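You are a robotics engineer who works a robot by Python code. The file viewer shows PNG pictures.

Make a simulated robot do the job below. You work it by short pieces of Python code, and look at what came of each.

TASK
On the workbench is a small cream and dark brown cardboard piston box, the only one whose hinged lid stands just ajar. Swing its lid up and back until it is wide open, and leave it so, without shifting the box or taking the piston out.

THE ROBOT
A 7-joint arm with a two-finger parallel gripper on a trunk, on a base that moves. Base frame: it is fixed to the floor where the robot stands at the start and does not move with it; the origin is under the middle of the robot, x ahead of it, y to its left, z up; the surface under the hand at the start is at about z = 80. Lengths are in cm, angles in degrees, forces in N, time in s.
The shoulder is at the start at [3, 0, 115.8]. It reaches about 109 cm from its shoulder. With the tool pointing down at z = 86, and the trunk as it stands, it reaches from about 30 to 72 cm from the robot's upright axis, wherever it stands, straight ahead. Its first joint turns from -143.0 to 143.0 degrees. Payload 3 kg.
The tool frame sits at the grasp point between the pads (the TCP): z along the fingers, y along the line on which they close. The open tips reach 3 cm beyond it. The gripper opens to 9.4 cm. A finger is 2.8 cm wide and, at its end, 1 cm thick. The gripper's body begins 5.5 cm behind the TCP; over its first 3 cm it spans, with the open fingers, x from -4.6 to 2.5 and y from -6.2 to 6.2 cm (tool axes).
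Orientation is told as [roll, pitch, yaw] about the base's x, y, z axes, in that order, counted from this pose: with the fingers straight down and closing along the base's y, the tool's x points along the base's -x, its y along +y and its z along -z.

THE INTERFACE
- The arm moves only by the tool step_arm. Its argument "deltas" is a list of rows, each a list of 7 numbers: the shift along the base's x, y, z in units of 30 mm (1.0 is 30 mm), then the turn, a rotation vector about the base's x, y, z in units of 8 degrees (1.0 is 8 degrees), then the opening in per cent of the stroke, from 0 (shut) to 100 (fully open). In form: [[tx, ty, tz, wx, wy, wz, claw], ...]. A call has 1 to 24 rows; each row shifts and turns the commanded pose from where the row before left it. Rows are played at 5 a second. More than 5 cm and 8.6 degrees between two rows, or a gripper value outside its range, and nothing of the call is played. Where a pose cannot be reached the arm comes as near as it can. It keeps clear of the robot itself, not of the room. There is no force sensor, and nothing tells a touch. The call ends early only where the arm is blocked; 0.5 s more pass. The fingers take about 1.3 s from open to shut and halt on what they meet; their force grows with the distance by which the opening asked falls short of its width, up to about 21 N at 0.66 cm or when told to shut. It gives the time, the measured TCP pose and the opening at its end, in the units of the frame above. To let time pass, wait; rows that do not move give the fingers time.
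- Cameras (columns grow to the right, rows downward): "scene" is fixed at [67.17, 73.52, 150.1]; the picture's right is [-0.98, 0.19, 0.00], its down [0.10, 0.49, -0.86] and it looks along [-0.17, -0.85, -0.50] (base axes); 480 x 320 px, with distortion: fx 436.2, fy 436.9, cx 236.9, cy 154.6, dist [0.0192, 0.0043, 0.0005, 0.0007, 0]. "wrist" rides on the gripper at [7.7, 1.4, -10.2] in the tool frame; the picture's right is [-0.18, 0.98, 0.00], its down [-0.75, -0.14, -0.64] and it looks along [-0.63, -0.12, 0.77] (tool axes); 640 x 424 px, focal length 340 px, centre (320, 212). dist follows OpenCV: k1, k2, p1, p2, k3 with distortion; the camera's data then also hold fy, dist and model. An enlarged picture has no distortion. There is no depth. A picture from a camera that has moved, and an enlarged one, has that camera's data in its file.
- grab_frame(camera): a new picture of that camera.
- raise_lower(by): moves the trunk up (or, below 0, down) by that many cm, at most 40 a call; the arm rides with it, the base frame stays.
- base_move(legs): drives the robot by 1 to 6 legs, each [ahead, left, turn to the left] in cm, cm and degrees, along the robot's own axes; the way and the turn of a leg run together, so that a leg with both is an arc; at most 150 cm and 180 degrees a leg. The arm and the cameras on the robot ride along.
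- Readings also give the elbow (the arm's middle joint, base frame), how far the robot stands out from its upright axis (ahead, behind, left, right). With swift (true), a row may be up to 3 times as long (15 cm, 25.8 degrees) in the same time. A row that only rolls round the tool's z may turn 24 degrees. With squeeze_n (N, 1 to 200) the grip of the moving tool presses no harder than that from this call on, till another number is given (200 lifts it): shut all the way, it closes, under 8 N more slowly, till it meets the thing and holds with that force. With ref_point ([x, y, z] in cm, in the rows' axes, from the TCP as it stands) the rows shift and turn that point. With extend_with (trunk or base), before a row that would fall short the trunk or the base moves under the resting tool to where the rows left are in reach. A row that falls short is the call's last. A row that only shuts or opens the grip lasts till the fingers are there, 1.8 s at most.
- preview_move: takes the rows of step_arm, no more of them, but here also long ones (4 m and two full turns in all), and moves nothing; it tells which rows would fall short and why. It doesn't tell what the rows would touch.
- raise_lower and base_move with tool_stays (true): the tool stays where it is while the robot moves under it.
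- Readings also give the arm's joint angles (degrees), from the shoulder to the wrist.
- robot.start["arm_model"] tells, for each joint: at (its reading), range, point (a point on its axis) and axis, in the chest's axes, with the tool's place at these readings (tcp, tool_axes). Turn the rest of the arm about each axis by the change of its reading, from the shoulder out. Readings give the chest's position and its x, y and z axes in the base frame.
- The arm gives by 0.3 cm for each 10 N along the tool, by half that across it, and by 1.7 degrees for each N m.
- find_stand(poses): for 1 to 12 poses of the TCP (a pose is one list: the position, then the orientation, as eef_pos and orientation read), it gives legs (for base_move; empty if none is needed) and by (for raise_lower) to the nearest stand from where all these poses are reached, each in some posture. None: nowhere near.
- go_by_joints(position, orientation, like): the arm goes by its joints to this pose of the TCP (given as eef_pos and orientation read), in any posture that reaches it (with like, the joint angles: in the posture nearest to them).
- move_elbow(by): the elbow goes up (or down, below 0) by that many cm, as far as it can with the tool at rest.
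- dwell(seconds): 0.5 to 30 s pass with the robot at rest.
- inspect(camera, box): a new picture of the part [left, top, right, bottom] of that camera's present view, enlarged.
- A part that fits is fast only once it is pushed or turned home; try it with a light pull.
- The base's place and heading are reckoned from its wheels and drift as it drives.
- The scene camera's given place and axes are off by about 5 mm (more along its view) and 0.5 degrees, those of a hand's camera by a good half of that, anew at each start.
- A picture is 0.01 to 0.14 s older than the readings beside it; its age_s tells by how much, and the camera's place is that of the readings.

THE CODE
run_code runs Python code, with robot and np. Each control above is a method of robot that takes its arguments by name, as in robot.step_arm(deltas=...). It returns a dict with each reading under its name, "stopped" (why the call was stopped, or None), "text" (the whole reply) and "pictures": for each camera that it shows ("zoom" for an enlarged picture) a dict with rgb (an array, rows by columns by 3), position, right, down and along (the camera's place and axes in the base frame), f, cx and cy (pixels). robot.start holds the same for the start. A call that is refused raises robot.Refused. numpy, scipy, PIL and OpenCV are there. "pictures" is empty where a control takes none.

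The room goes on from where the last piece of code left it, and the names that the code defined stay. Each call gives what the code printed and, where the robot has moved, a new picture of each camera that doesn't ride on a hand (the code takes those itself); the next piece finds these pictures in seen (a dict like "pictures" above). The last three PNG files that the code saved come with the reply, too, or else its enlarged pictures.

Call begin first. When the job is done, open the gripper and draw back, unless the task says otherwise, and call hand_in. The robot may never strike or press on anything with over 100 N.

Request:
begin()

```text
The code runs in /workdir/runs/start0.
time: 0.0
eef_pos: [45.39, 34.21, 113.03]
orientation: [-0.2, 0.1, 0.0]
gripper_width: 9.4
joint angles: [-37.5, 14.3, -1.4, 21.6, 2.7, 16.9, 37.6]
elbow: [32.6, 24.24, 153.35]
trunk travel left (down, up): [-25.0, 14.0]
robot x, y, heading: [0.03, -0.06, -0.0]
stands out: [52.1, 28.2, 40.8, 25.5]
chest position: [0.29, 0.32, 124.25]
chest axes: [[1.0, 0.0, -0.0021], [0.0, 1.0, -0.0028], [0.0021, 0.0028, 1.0]]
at 0 s; pictures: scene
```

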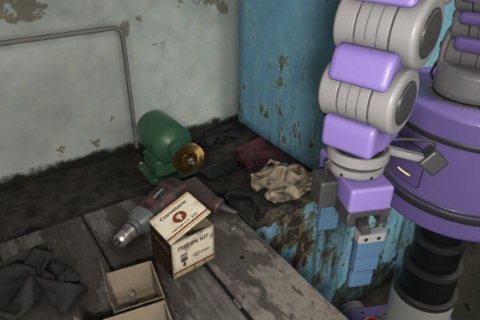

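```python
import numpy as np
from PIL import Image
print(robot.start.keys())
print(robot.start['arm_model'])
r=robot.inspect(camera='scene',box=[120,170,240,290])
Image.fromarray(r['pictures']['zoom']['rgb']).save('z.png')
print({k:v for k,v in r['pictures']['zoom'].items() if k!='rgb'})
r=robot.grab_frame(camera='wrist')
print(r['text'])
p=r['pictures']['wrist']; Image.fromarray(p['rgb']).save('w.png')
print({k:v for k,v in p.items() if k!='rgb'})
r=robot.grab_frame(camera='scene')
p=r['pictures']['scene']; Image.fromarray(p['rgb']).resize((1440,960),Image.LANCZOS).save('s.png')
print({k:v for k,v in p.items() if k!='rgb'})
```

```text
dict_keys(['stopped', 'text', 'time', 'eef_pos', 'orientation', 'gripper_width', 'joint angles', 'elbow', 'trunk travel left (down, up)', 'robot x, y, heading', 'stands out', 'chest position', 'chest axes', 'pictures', 'arm_model'])
{'at': [-37.48, 14.28, -1.36, 21.61, 2.66, 16.87, 37.64], 'range': [[-141.0, 141.0], [-24.0, 37.0], [-36.0, 36.0], [-17.0, 37.0], [-164.0, 164.0], [-39.0, 39.0], [-172.0, 172.0]], 'point': [[2.76, -0.33, -8.41], [6.64, 2.62, 12.7], [13.87, 8.37, 22.73], [32.35, 23.79, 29.13], [36.54, 27.03, 24.83], [44.88, 33.5, 8.83], [44.89, 33.53, 2.83]], 'axis': [[0.0021, 0.0028, -1.0], [-1.8256, 2.3806, 0.0029], [1.1663, 0.8961, -1.3553], [-2.5338, 3.0921, -0.1361], [0.6137, 0.4752, -0.6305], [-1.8328, 2.3751, 0.0059], [0.0028, 0.0047, -1.0]], 'slides': [False, False, False, False, False, False, False], 'tcp': [44.93, 33.59, -10.67], 'tool_axes': [[-1.0, -0.0003, -0.0028], [-0.0003, 1.0, 0.0047], [0.0028, 0.0047, -1.0]]}
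{'position': array([ 67.17,  73.52, 150.1 ]), 'right': array([-0.9816,  0.1912,  0.    ]), 'down': array([ 0.0961,  0.4934, -0.8645]), 'along': array([-0.1653, -0.8485, -0.5027]), 'f': 1167.7, 'cx': 392.1, 'cy': -41.2, 'age_s': 0.023}
taken
{'position': array([ 37.64,  35.72, 123.31]), 'right': array([1.846e-01, 9.829e-01, 2.000e-04]), 'down': array([ 0.754 , -0.1417,  0.6413]), 'along': array([ 0.6303, -0.1182, -0.7672]), 'f': 340.4, 'cx': 320.0, 'cy': 212.0, 'age_s': 0.045}
{'position': array([ 67.17,  73.52, 150.1 ]), 'right': array([-0.9816,  0.1912,  0.    ]), 'down': array([ 0.0961,  0.4934, -0.8645]), 'along': array([-0.1653, -0.8485, -0.5027]), 'f': 436.2, 'cx': 236.9, 'cy': 154.6, 'fy': 436.9, 'dist': array([0.0192, 0.0043, 0.0005, 0.0007, 0.    ]), 'model': 'radial', 'age_s': 0.023}
at 0 s; pictures: z.png, w.png, s.png
```

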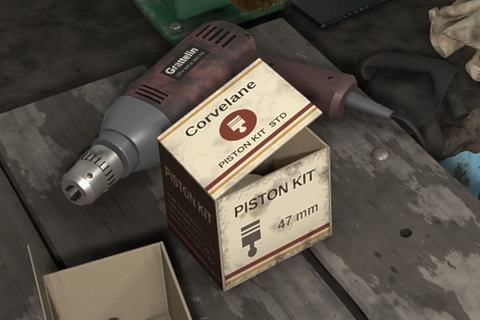

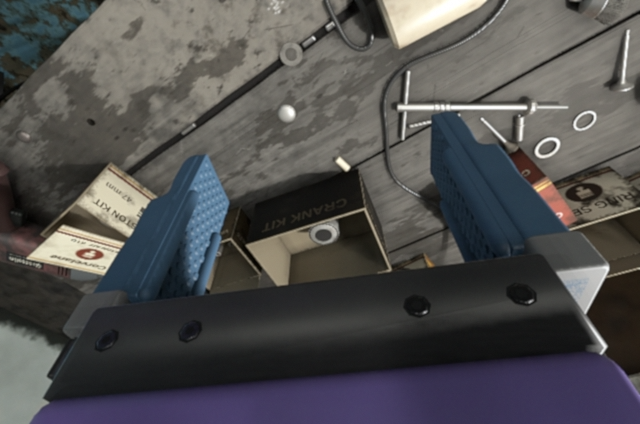

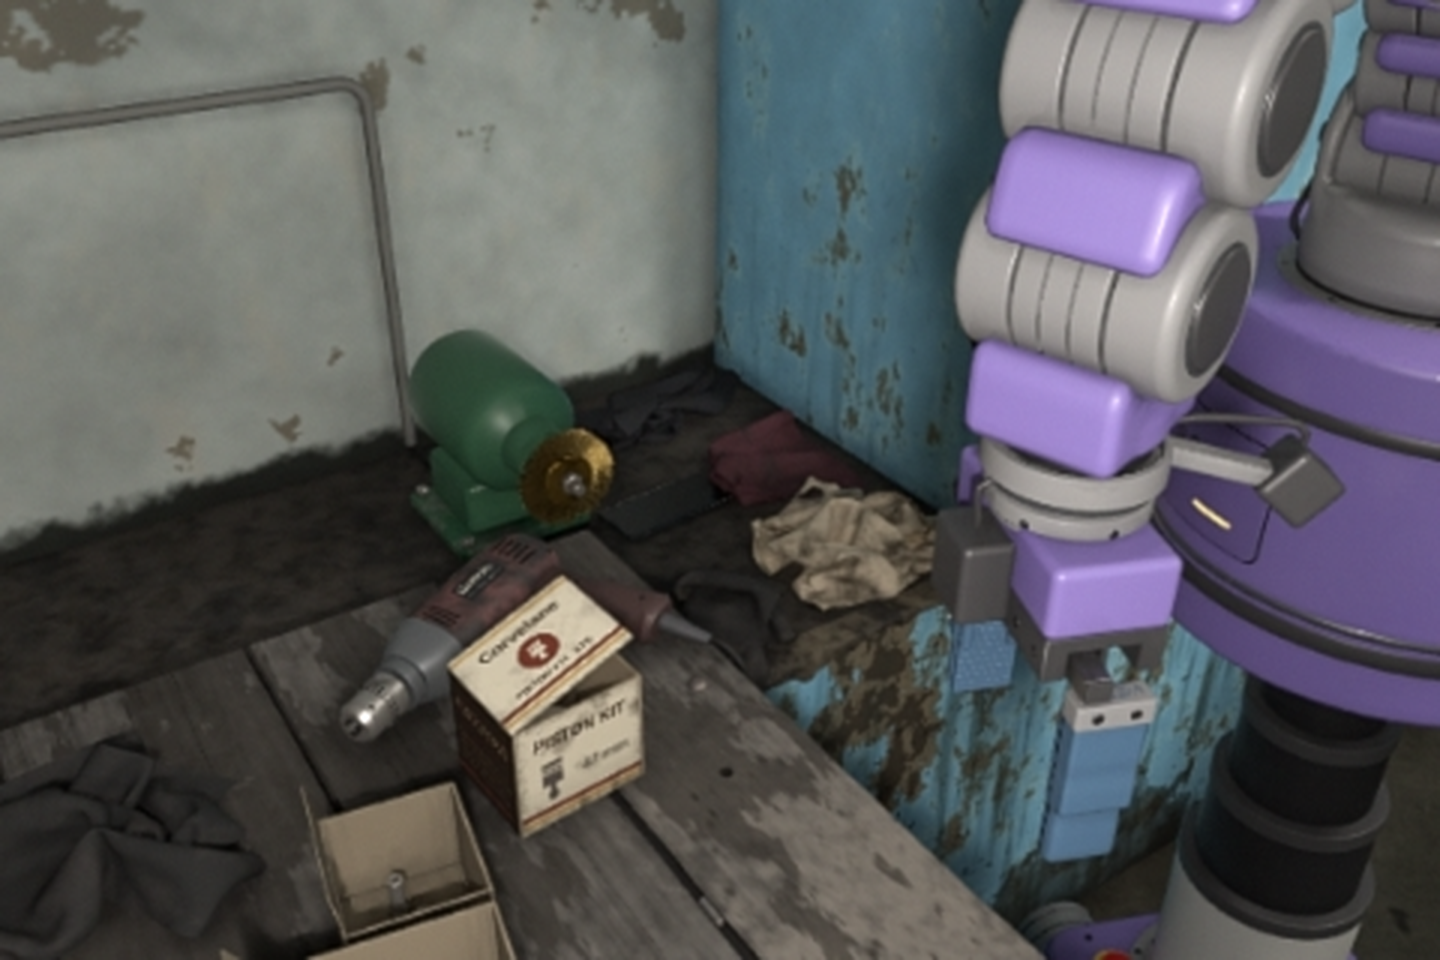

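```python
def ray(p,u,v):
    d=p['along']+p['right']*(u-p['cx'])/p['f']+p['down']*(v-p['cy'])/p.get('fy',p['f'])
    return np.array(p['position'],float), d/np.linalg.norm(d)
def onz(p,u,v,z):
    o,d=ray(p,u,v); return o+d*(z-o[2])/d[2]
def proj(p,X):
    q=np.array(X,float)-p['position']; w=q@p['along']
    return np.array([p['cx']+p['f']*(q@p['right'])/w, p['cy']+p.get('fy',p['f'])*(q@p['down'])/w])
def tri(rs):
    A=np.zeros((3,3));b=np.zeros(3)
    for o,d in rs:
        M=np.eye(3)-np.outer(d,d);A+=M;b+=M@o
    X=np.linalg.solve(A,b)
    return X,[np.linalg.norm(np.cross(X-o,d)) for o,d in rs]
W0=robot.grab_frame(camera='wrist')['pictures']['wrist']
Z0=robot.inspect(camera='scene',box=[140,185,230,285])['pictures']['zoom']
print(Z0['rgb'].shape,Z0['f'],Z0['cx'],Z0['cy'])
Zs={'position': np.array([ 67.17,  73.52, 150.1 ]), 'right': np.array([-0.9816,  0.1912,  0.    ]), 'down': np.array([ 0.0961,  0.4934, -0.8645]), 'along': np.array([-0.1653, -0.8485, -0.5027]), 'f': 1167.7, 'cx': 392.1, 'cy': -41.2}
for uv in [(223,291),(331,235),(166,222)]:
    print(onz(Zs,*uv,80))
for z in (88,89,90):
  print(z,[onz(Zs,*uv,z).round(1) for uv in [(217,198),(329,146),(158,139)]])
Image.fromarray(Z0['rgb']).resize((Z0['rgb'].shape[1]*3,Z0['rgb'].shape[0]*3),Image.LANCZOS).save('z.png')
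Z1=robot.inspect(camera='wrist',box=[0,140,200,310])['pictures']['zoom']
Image.fromarray(Z1['rgb']).resize((Z1['rgb'].shape[1]*2,Z1['rgb'].shape[0]*2),Image.LANCZOS).save('z1.png')
print(Z1['rgb'].shape)
```

```text
(320, 480, 3) 1400.8 406.5 -97.4
[67.562296    4.62056687 80.        ]
[ 5.81290603e+01 -1.13255666e-02  8.00000000e+01]
[71.83557557 -4.29292683 80.        ]
88 [array([67.3,  2.6, 88. ]), array([57.8, -2. , 88. ]), array([71.7, -5.6, 88. ])]
89 [array([67.3,  3.8, 89. ]), array([57.9, -0.8, 89. ]), array([71.6, -4.3, 89. ])]
90 [array([67.3,  4.9, 90. ]), array([58.1,  0.4, 90. ]), array([71.5, -3.1, 90. ])]
(424, 640, 3)
at 0 s; pictures: z.png, z1.png
```

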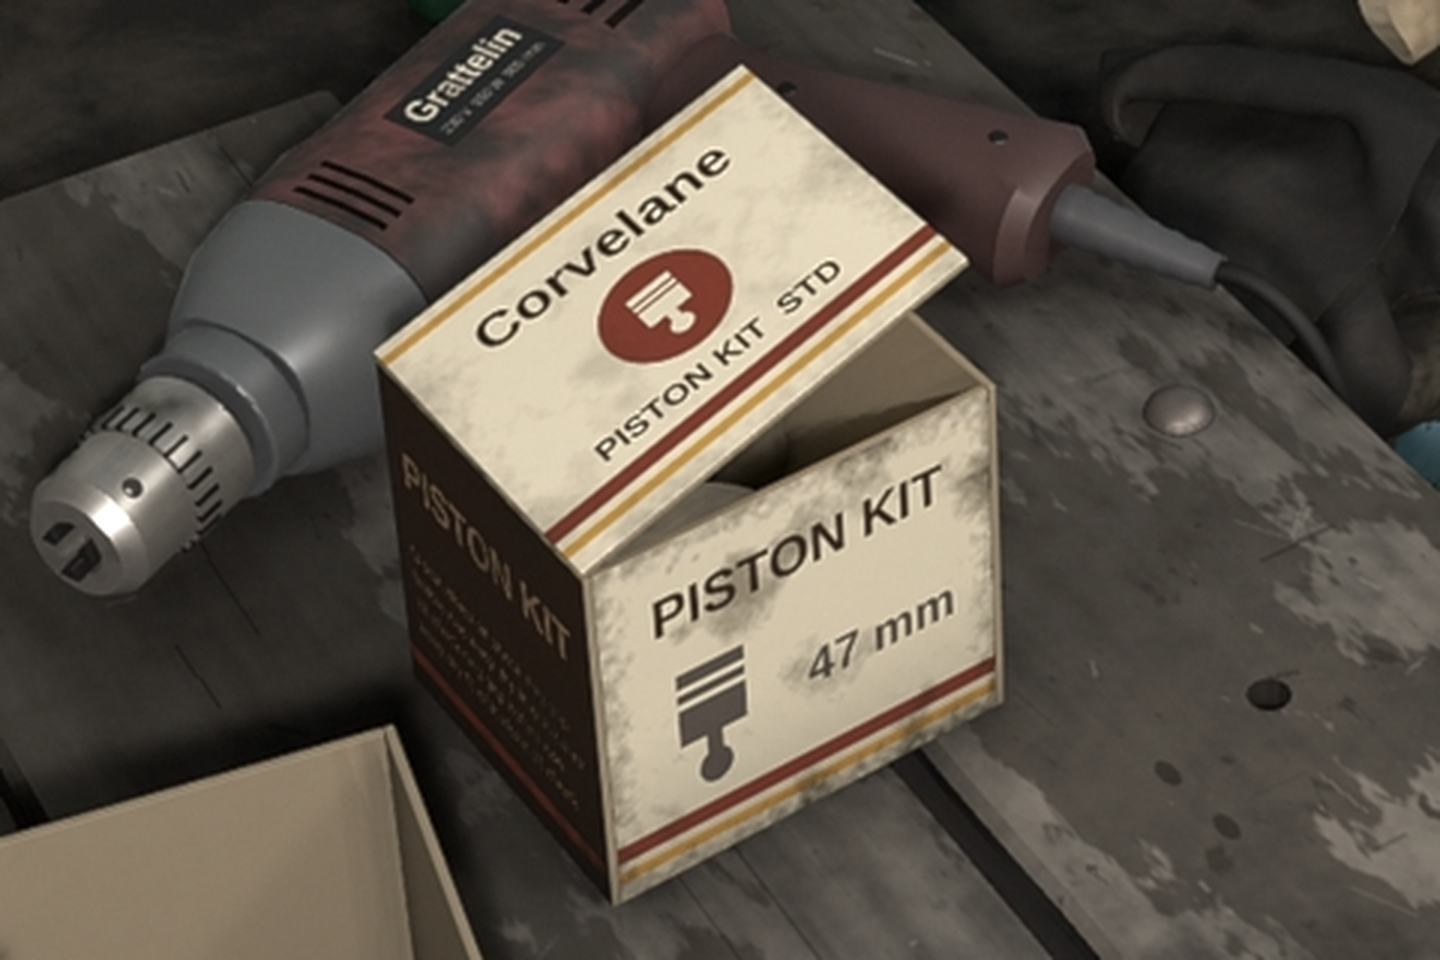

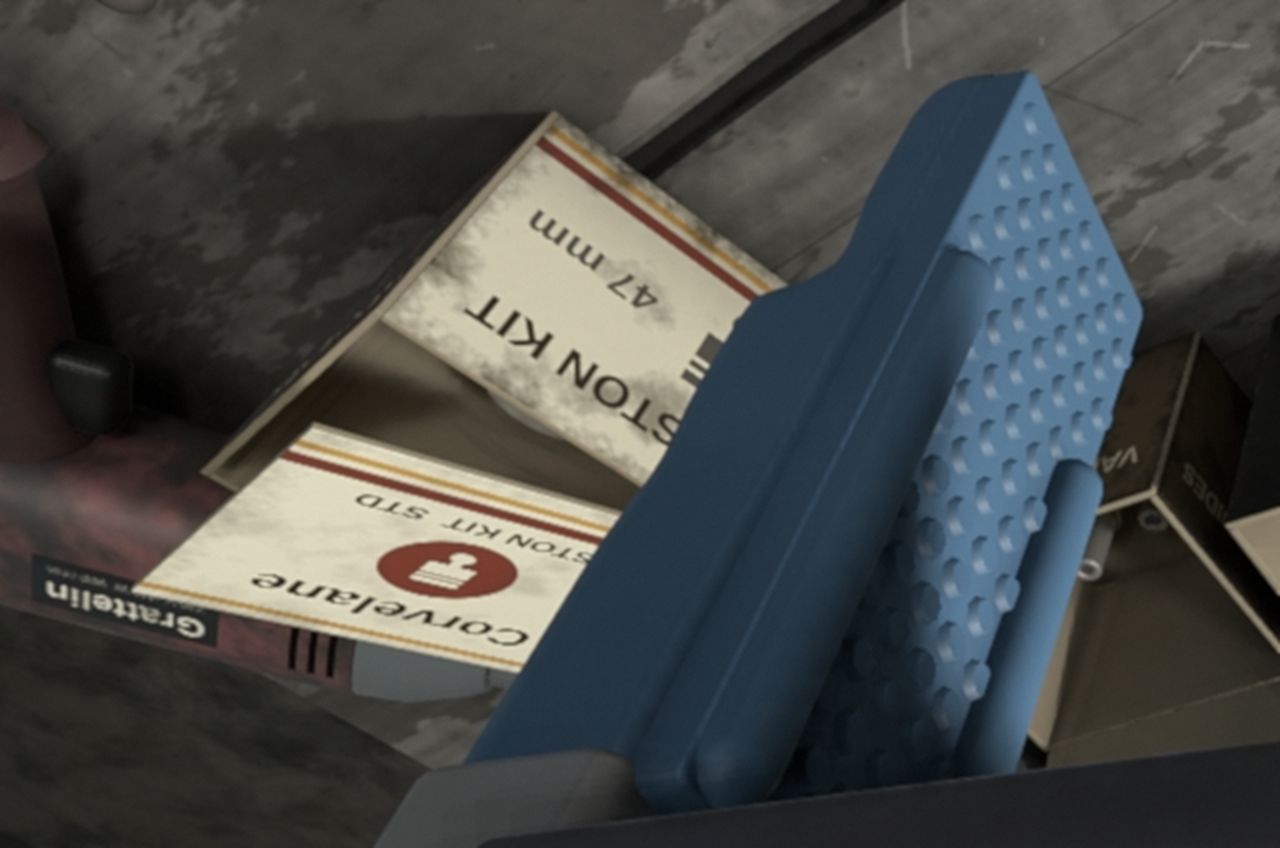

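```python
pairs={'Bbot':((1003,702),(555,112)),'Btop':((995,385),(377,317)),'lidN':((969,263),(314,424)),'lidF':((742,66),(133,590))}
for k,(a,b) in pairs.items():
    X,e=tri([ray(Z0,a[0]/3,a[1]/3),ray(Z1,b[0]/2,b[1]/2)]);print(k,X.round(2),np.round(e,2))
print(robot.preview_move(deltas=[[0,-10,0,0,0,0,100]])['text'])
```

```text
Bbot [58.07  0.57 80.33] [0.15 0.15]
Btop [58.05  0.72 90.01] [0.08 0.08]
lidN [58.55  0.84 93.53] [0.12 0.12]
lidF [62.72 -7.37 93.67] [0.11 0.11]
every row is in reach
at 0 s; pictures: scene
```

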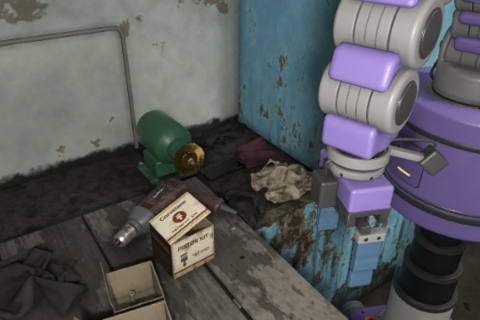

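```python
from scipy.spatial.transform import Rotation as Rot
R0=np.diag([-1.,1,-1])
def Rof(o): return Rot.from_euler('xyz',o,degrees=True).as_matrix()@R0
def oof(R): return Rot.from_matrix(R@R0.T).as_euler('xyz',degrees=True)
last={'eef_pos':robot.start['eef_pos'],'orientation':robot.start['orientation']}
def rows_to(p0,Ra,p1,Rb,claw,step=2.5,ang=6):
    d=np.array(p1,float)-np.array(p0,float); w=Rot.from_matrix(Rb@Ra.T).as_rotvec(degrees=True)
    n=int(max(1,np.ceil(np.linalg.norm(d)/step),np.ceil(np.linalg.norm(w)/ang)))
    return [list(map(float,list(d/n/3)+list(w/n/8)+[claw])) for _ in range(n)]
def show(r):
    print(r.get('stopped'),'t',r['time'],r['eef_pos'],r['orientation'],r['gripper_width'],r['joint angles'],'elbow',r['elbow'],r['trunk travel left (down, up)'])
def play(rows,**kw):
    global last
    for i in range(0,len(rows),24):
        r=robot.step_arm(deltas=rows[i:i+24],**kw); last=r
        if r['stopped']: print(r['text']); break
    show(r); return r
def goto(p,o,claw,step=2.5,ang=6,**kw):
    return play(rows_to(last['eef_pos'],Rof(last['orientation']),p,Rof(o),claw,step,ang),**kw)
def wrist(name='w.png',s=2):
    p=robot.grab_frame(camera='wrist')['pictures']['wrist']
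    Image.fromarray(p['rgb']).resize((640*s,424*s),Image.LANCZOS).save(name); return p
def zoom(cam,box,name='z.png',s=3):
    p=robot.inspect(camera=cam,box=box)['pictures']['zoom']
    Image.fromarray(p['rgb']).resize((p['rgb'].shape[1]*s,p['rgb'].shape[0]*s),Image.LANCZOS).save(name); return p
goto([55,-3,113],[0,0,27],100)
W1=wrist()
```

```text
None t 3.8 [54.92, -3.03, 113.14] [0.2, 0.0, 27.0] 9.4 [-7.9, 12.8, 12.9, 22.9, -26.1, 16.6, -18.3] elbow [39.23, -5.32, 153.42] [-25.0, 14.0]
at 4 s; pictures: scene, w.png
```

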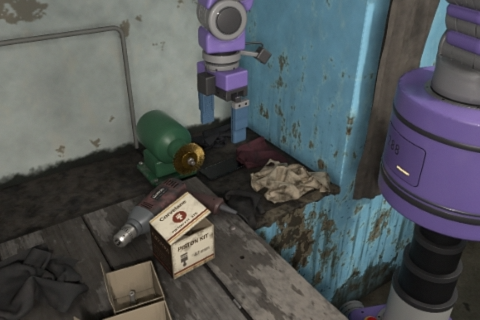

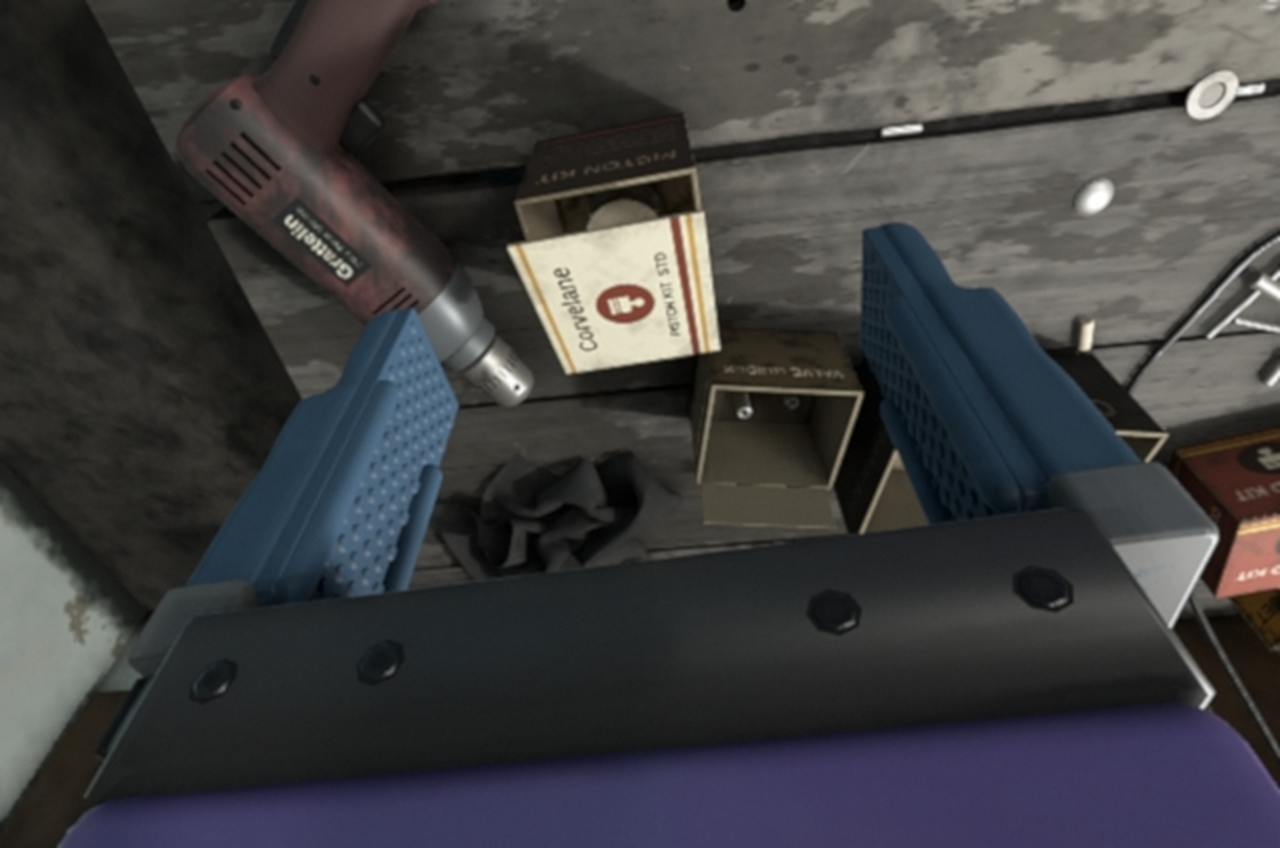

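```python
Z2=zoom('wrist',[210,45,420,195],'z2.png',2)
print({k:v for k,v in Z2.items() if k!='rgb'})
Z3=zoom('scene',[0,230,200,320],'z3.png',2)
```

```text
{'position': array([ 47.32,  -5.1 , 123.27]), 'right': array([-0.2812,  0.9597,  0.0049]), 'down': array([0.7365, 0.2125, 0.6422]), 'along': array([ 0.6153,  0.1842, -0.7666]), 'f': 962.2, 'cx': 334.1, 'cy': 472.1, 'age_s': 0.032}
at 4 s; pictures: z2.png, z3.png
```

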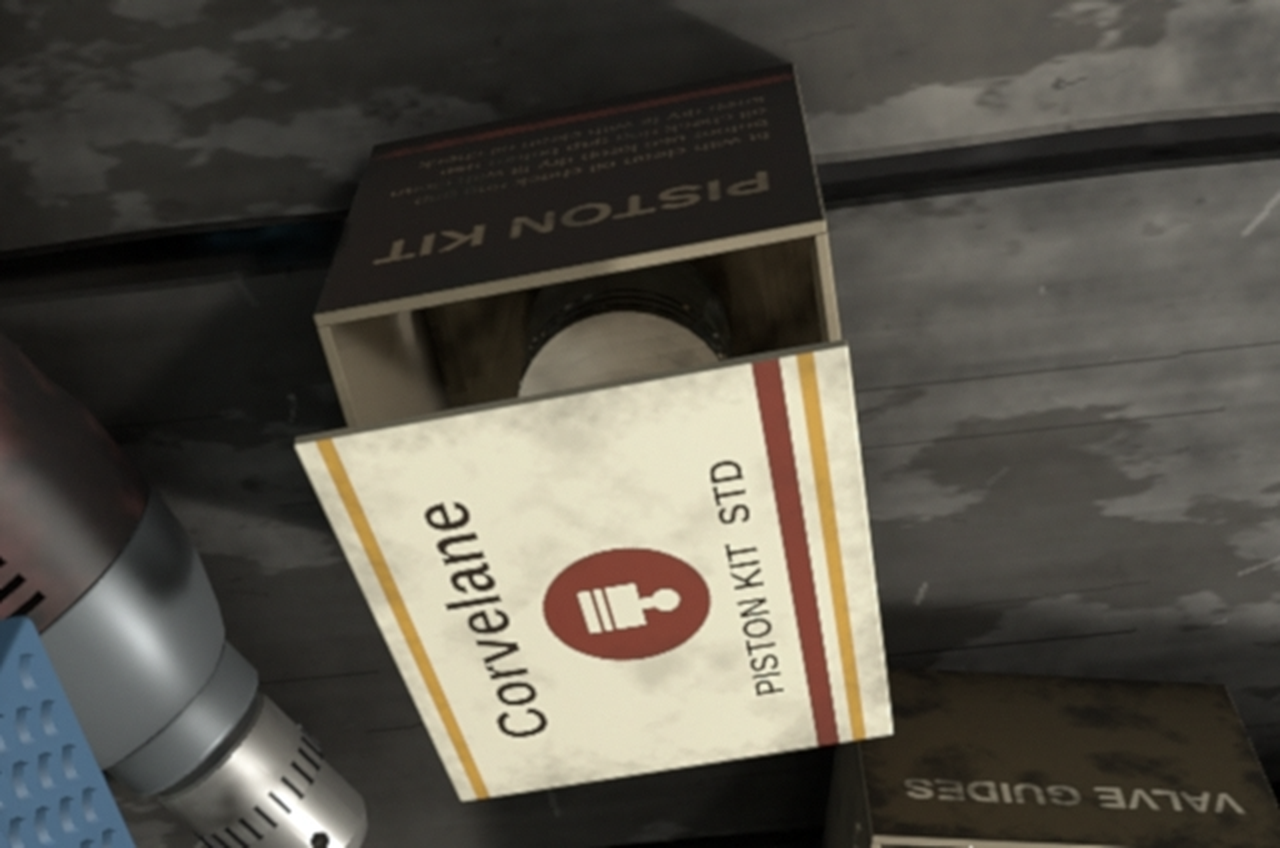

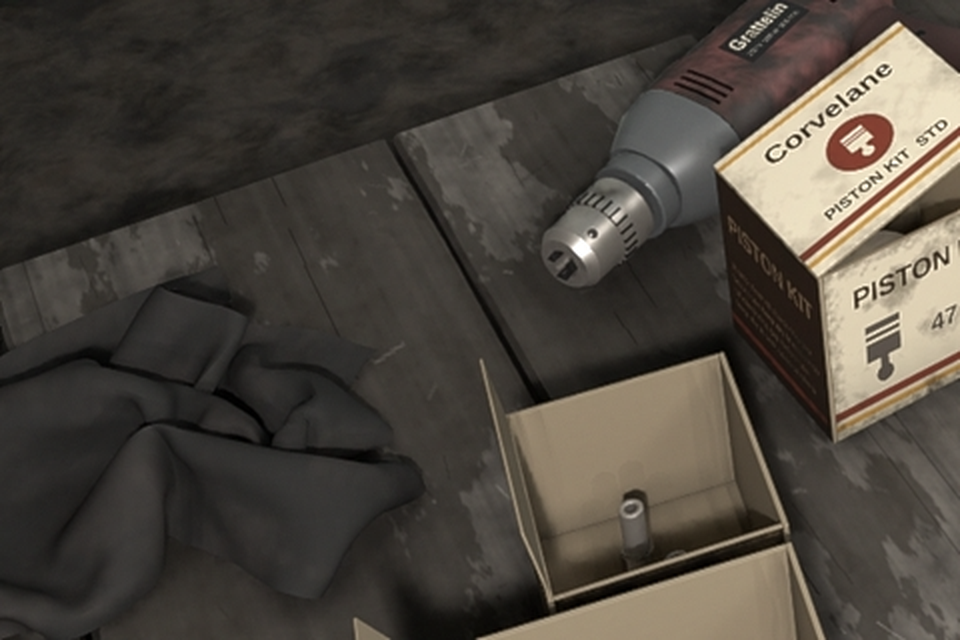

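```python
obs={'Bbot':[(Z0,1003/3,702/3),(Z1,555/2,112/2),(Z2,793/2,63/2)],
'Btop':[(Z0,995/3,385/3),(Z1,377/2,317/2),(Z2,826/2,221/2)],
'Ctop':[(Z1,201/2,472/2),(Z2,315/2,316/2)],
'lidN':[(Z0,969/3,263/3),(Z1,314/2,424/2),(Z2,848/2,345/2)],
'lidF':[(Z0,742/3,66/3),(Z1,133/2,590/2),(Z2,295/2,443/2)],
'hN':[(Z0,582/3,571/3),(Z2,893/2,734/2)],
'hF':[(Z0,375/3,353/3),(Z2,462/2,801/2)]}
P={}
for k,l in obs.items():
    X,e=tri([ray(*a) for a in l]);P[k]=X;print(k,X.round(2),np.round(e,2))
H=(P['hN']+P['hF'])/2; E=(P['lidN']+P['lidF'])/2
print(H,E,np.linalg.norm(H-E))
for a,b in (('hN','hF'),('lidN','lidF'),('Btop','Ctop')):
    d=P[a]-P[b];print(np.linalg.norm(d),np.degrees(np.arctan2(d[1],d[0]))-90)
d=H-E;print(np.degrees(np.arctan2(d[1],d[0])),np.degrees(np.arcsin(-d[2]/np.linalg.norm(d))))
```

```text
Bbot [57.94  0.85 80.59] [0.25 0.1  0.17]
Btop [57.92  0.89 90.11] [0.2  0.06 0.21]
Ctop [61.85 -7.18 90.06] [0.04 0.04]
lidN [58.42  1.18 93.77] [0.22 0.1  0.13]
lidF [62.55 -6.99 93.86] [0.25 0.06 0.19]
hN [67.28  5.59 90.41] [0.21 0.21]
hF [71.4  -2.52 90.37] [0.2 0.2]
[69.33960996  1.53356892 90.38936085] [60.48690482 -2.90776169 93.81402642] 10.47970133997001
9.091284850965314 26.922985465264773
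9.153726082905205 26.82298340975852
8.976114313775625 26.00641682479359
26.642550413544484 19.074079885267345
at 4 s; pictures: none, as the robot has not moved
```

```python
yaw=np.radians(26.8)
U=np.array([np.cos(yaw),np.sin(yaw),0]);V=np.array([-np.sin(yaw),np.cos(yaw),0]);Zv=np.array([0,0,1.])
H=np.array([69.34,1.53,90.2])
CL=50; Wd=4.7
def pose(tu,tz,a,tv=0,w=None):
    w=Wd if w is None else w
    a=np.radians(a); f=np.cos(a)*U-np.sin(a)*Zv; n=np.sin(a)*U+np.cos(a)*Zv
    R=np.column_stack([-V,-n,f]); T=H+tu*U+tz*Zv+tv*V
    return T-3*f+w/2*n, R
def arc(th,r=8.9): return -r*np.cos(np.radians(th)), r*np.sin(np.radians(th))
def path(poses,claw,step=2.5,ang=6):
    p0=np.array(last['eef_pos']);Ra=Rof(last['orientation']);rows=[]
    for p,R in poses:
        rows+=rows_to(p0,Ra,p,R,claw,step,ang);p0,Ra=p,R
    return rows
ps=[pose(-15,14,30),pose(-13.1,4.1,30),pose(-8.77,1.6,30)]+[pose(*arc(t),np.interp(t,[10,40,120,180],[30,30,55,70])) for t in range(20,181,20)]
for p,R in ps: print(p.round(1),oof(R).round(1))
rows=path(ps,CL,step=100,ang=60);print(len(rows))
print(robot.preview_move(deltas=rows)['text'])
```

```text
[ 54.7  -5.9 107.7] [-60.    0.  116.8]
[56.4 -5.  97.8] [-60.    0.  116.8]
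[60.2 -3.1 95.3] [-60.    0.  116.8]
[60.6 -2.9 96.8] [-60.    0.  116.8]
[62.  -2.2 99.5] [-60.    0.  116.8]
[ 64.4  -0.9 101.6] [-53.8   0.  116.8]
[ 67.4   0.6 102.7] [-47.5   0.  116.8]
[ 70.5   2.1 102.8] [-41.3   0.  116.8]
[ 73.5   3.6 101.7] [-35.    0.  116.8]
[75.9  4.8 99.7] [-30.    0.  116.8]
[77.6  5.7 97. ] [-25.   -0.  116.8]
[78.3  6.1 93.8] [-20.    0.  116.8]
13
every row is in reach
at 4 s; pictures: scene
```

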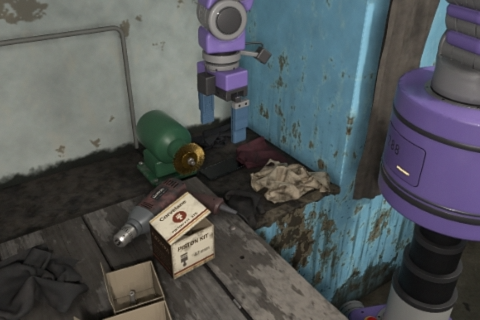

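```python
r=play(path([pose(-15,14,30)],CL))
W2=wrist()
```

```text
None t 8.9 [54.69, -5.92, 107.94] [-59.8, 0.0, 116.7] 4.64 [29.7, 16.5, -31.4, 35.3, -17.1, -31.6, -60.2] elbow [36.9, -2.0, 138.72] [-28.0, 11.0]
at 9 s; pictures: scene, w.png
```

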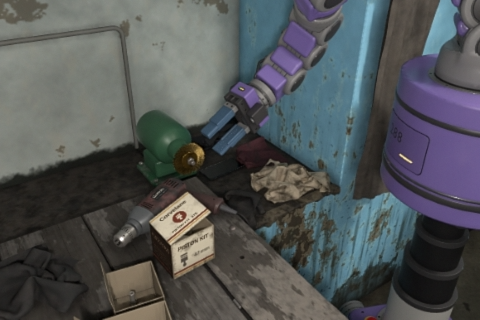

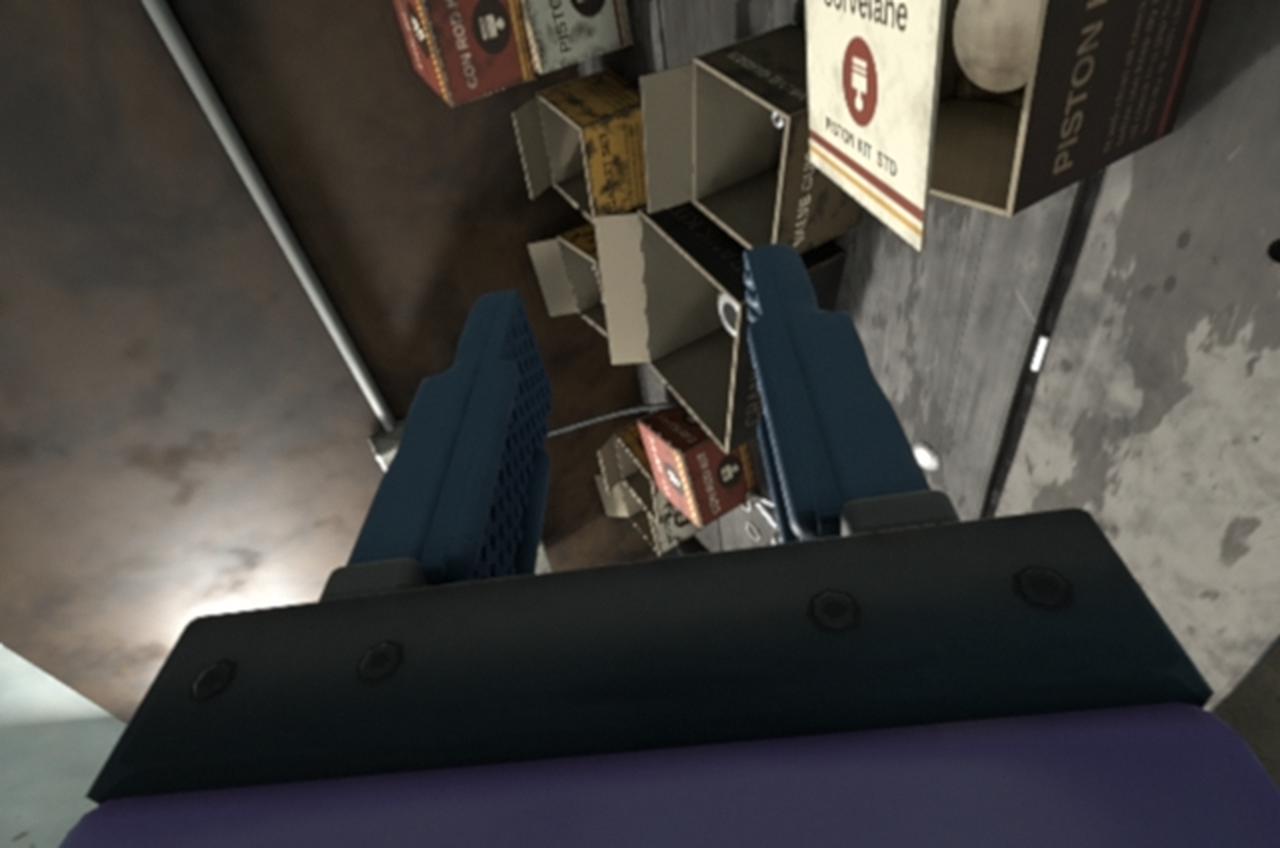

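```python
for k in ('lidN','Btop','hN','Bbot'): print(k,(proj(W2,P[k])*2).round(0))
r=play(path([pose(-13.1,4.1,30)],CL,step=1.5))
W3=wrist()
for k in P: print(k,(proj(W3,P[k])*2).round(0))
Z4=zoom('scene',[135,160,285,280],'z.png',3)
```

```text
lidN [907. 241.]
Btop [993. 209.]
hN [799. 154.]
Bbot [1158.  124.]
None t 11.4 [56.55, -5.08, 97.85] [-59.8, 0.0, 116.7] 4.64 [37.4, 22.1, -28.8, 30.9, -17.4, -28.0, -74.8] elbow [39.39, -7.53, 131.22] [-27.2, 11.8]
Bbot [1038.  231.]
Btop [822. 348.]
Ctop [821.  11.]
lidN [712. 392.]
lidF [657.  51.]
hN [643. 248.]
hF [593.  -6.]
at 11 s; pictures: scene, w.png, z.png
```

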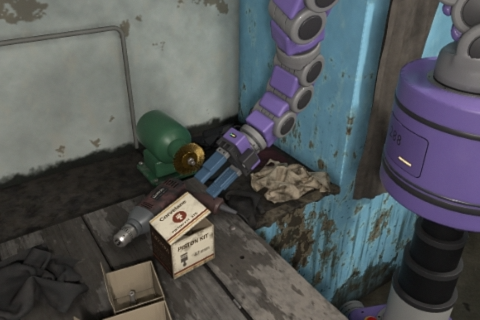

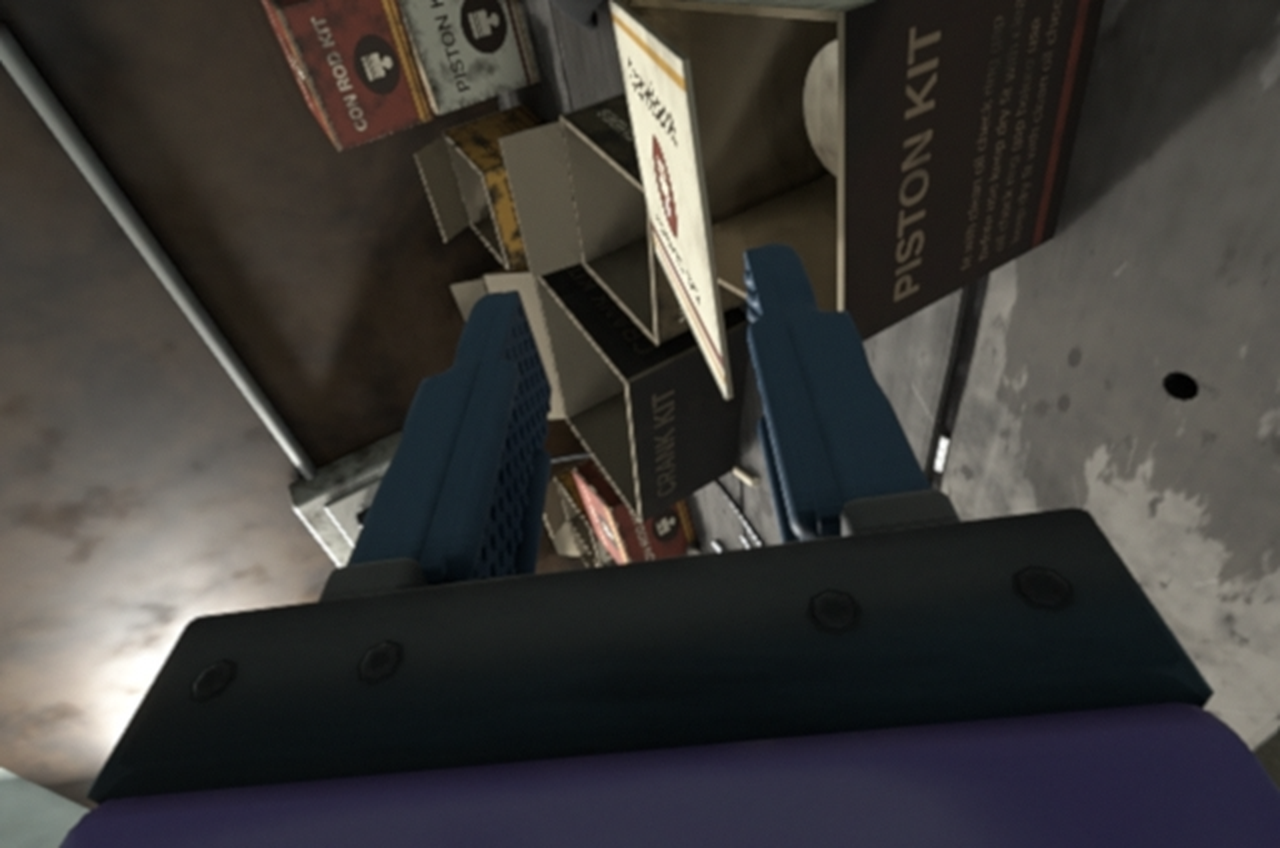

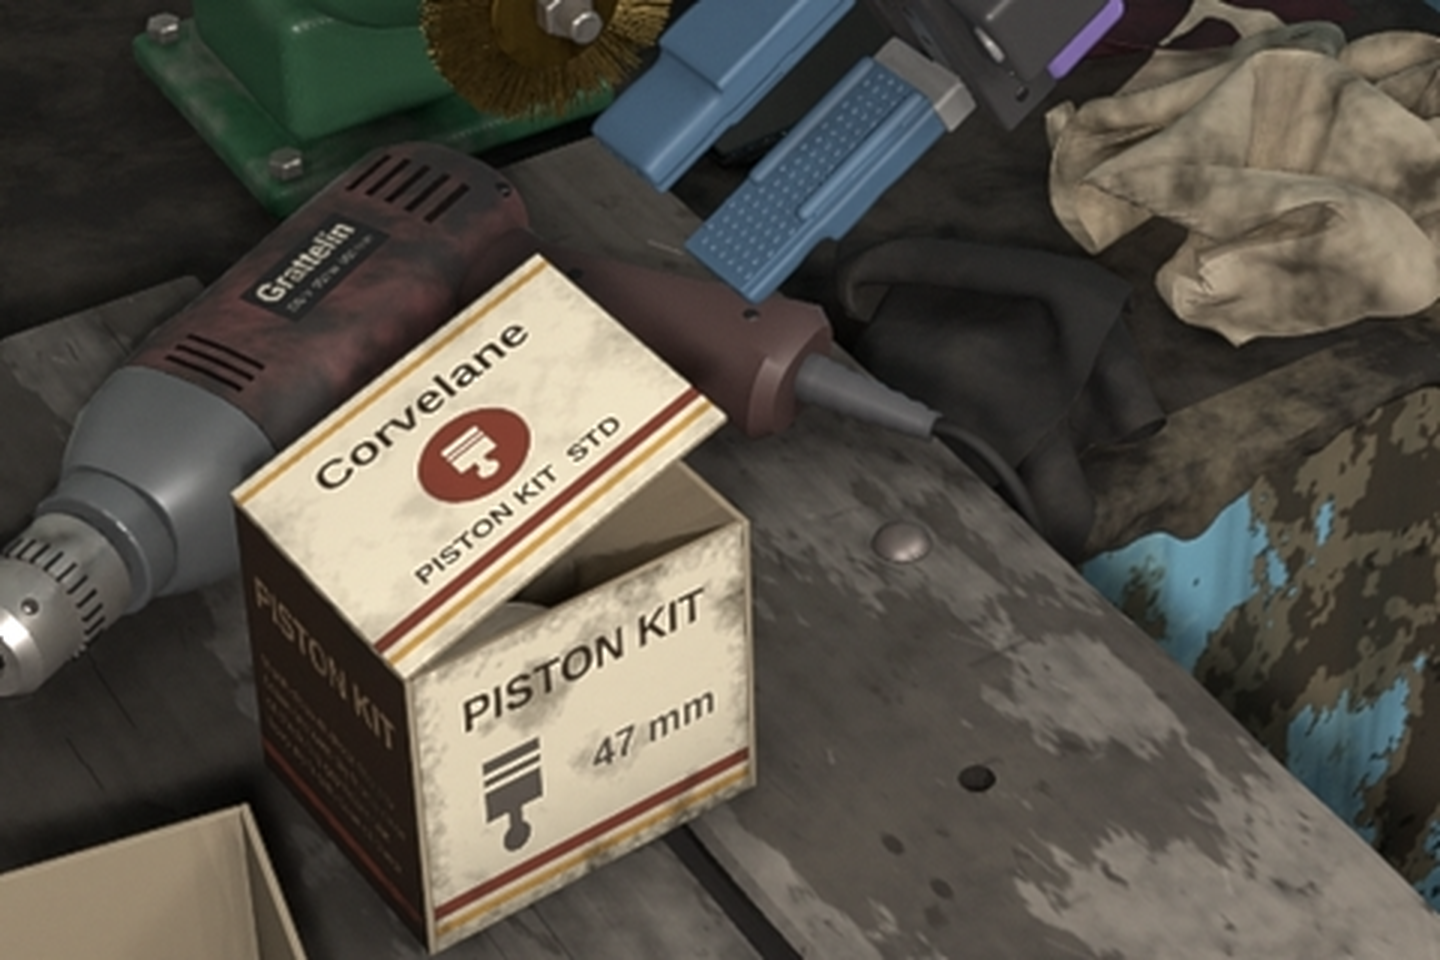

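```python
def loc(X): d=X-H; return np.array([d@U,d@V,d[2]]).round(2)
a30=np.radians(30);F30=np.array([np.cos(a30),-np.sin(a30)]);N30=np.array([np.sin(a30),np.cos(a30)])
o2={'tipR':[(Z4,686/3,245/3),(W3,746/2,250/2)],'lidN':[(Z4,727/3,416/3),(W3,727/2,398/2)],'lidF':[(Z4,539/3,255/3),(W3,685/2,62/2)],'hF':[(Z4,232/3,494/3),(W3,611/2,3/2)]}
for k,l in o2.items():
    X,e=tri([ray(*a) for a in l]);q=loc(X);print(k,X.round(2),np.round(e,2),q,'f,n',q[[0,2]]@F30,q[[0,2]]@N30)
def tip(side=0):
    R=Rof(last['orientation']);return np.array(last['eef_pos'])+R@np.array([side*1.4,last['gripper_width']/2,3])
for s in (-1,1): print(loc(tip(s)),proj(W3,tip(s))*2,proj(Z4,tip(s))*3)
# rim and lid edge from wrist rays alone, cut with v = const planes
def onv(p,u,v,vv):
    o,d=ray(p,u,v);t=(vv-(o-H)@V)/(d@V);return loc(o+t*d)
for nm,uv,vv in (('Ctop',(846,12),-4.55),('lidF',(685,62),-4.55),('lidN',(727,398),4.55)):
    q=onv(W3,uv[0]/2,uv[1]/2,vv);print(nm,q,q[[0,2]]@F30,q[[0,2]]@N30)
```

```text
tipR [58.41 -5.74 94.53] [0.36 0.36] [-13.03  -1.56   4.33] f,n -13.449311011311234 -2.765110001613379
lidN [58.25  0.87 93.68] [0.32 0.32] [-10.2    4.41   3.48] f,n -10.573459118601274 -2.086231594830152
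lidF [62.38 -7.08 93.67] [0.42 0.42] [-10.09  -4.55   3.47] f,n -10.473196324184986 -2.0398918488679967
hF [71.28 -2.5  90.16] [0.43 0.43] [-0.09 -4.47 -0.04] f,n -0.05794228634059948 -0.07964101615137754
[-12.97   1.26   4.14] [750.8142788  348.06831742] [755.62159348 304.08423623]
[-12.97  -1.54   4.14] [739.46165071 234.18787239] [697.15541198 256.89684415]
Ctop [-11.95  -4.55   0.39] -10.544003575224043 -5.637250092524067
lidF [-11.46  -4.55   3.96] -11.904651127369668 -2.3005394010136224
lidN [-10.51   4.55   3.46] -10.83192699377445 -2.258552102905841
at 11 s; pictures: none, as the robot has not moved
```

```python
def fn(f,n): return tuple(f*F30+n*N30)
r=play(path([pose(*fn(-12.0,-3.3),30),pose(*fn(-8.7,-3.3),30)],CL,step=0.7))
print(loc(tip()))
W4=wrist()
Z5=zoom('scene',[120,165,255,285],'z.png',3)
```

```text
None t 13.3 [59.78, -3.25, 95.12] [-60.4, 0.2, 116.9] 4.64 [39.5, 23.8, -29.2, 28.0, -16.0, -25.2, -76.7] elbow [40.57, -7.45, 129.18] [-26.5, 12.5]
[-9.23  0.03  1.42]
at 13 s; pictures: scene, w.png, z.png
```

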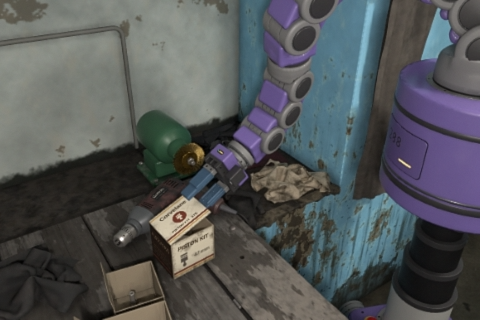

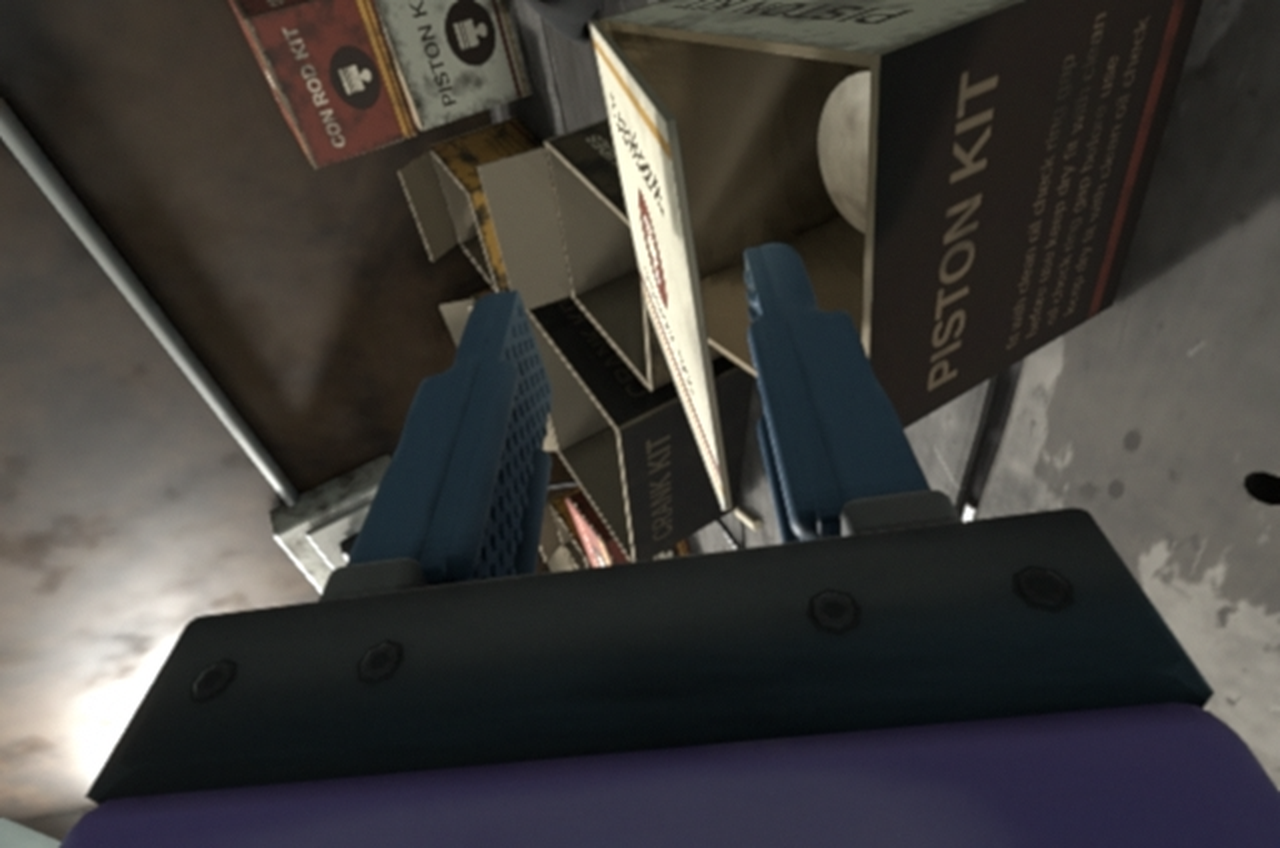

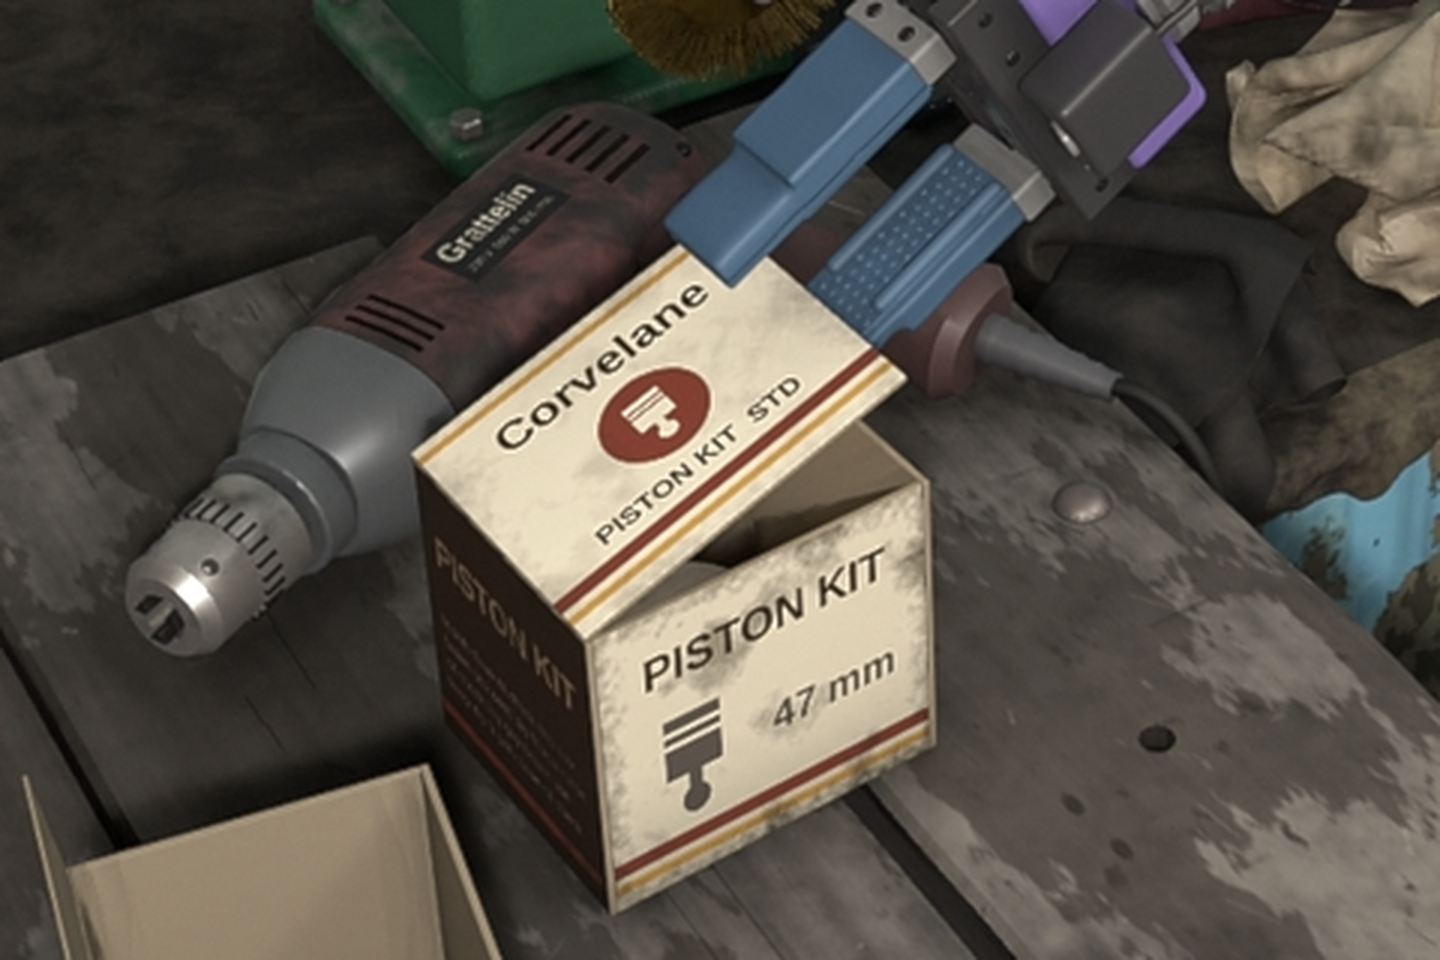

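```python
def tilt(t): return float(np.interp(t,[10,40,120,180],[30,30,55,70]))
def sweep(ts,r=9.0,step=0.6):
    rr=play(path([pose(*arc(t,r),tilt(t)) for t in ts],CL,step=step))
    q=loc(tip());print('tip',q,'r',np.hypot(q[0],q[2]).round(2),'ang',np.degrees(np.arctan2(q[2],-q[0])).round(1))
sweep(np.arange(12,46,3))
W5=wrist()
Z6=zoom('scene',[120,165,255,285],'z.png',3)
```

```text
None t 16.2 [62.51, -2.01, 100.27] [-58.6, -0.2, 116.9] 4.64 [33.3, 20.8, -27.9, 28.4, -18.8, -23.7, -67.5] elbow [40.95, -4.07, 134.14] [-26.5, 12.5]
tip [-6.34 -0.07  6.53] r 9.1 ang 45.8
at 16 s; pictures: scene, w.png, z.png
```

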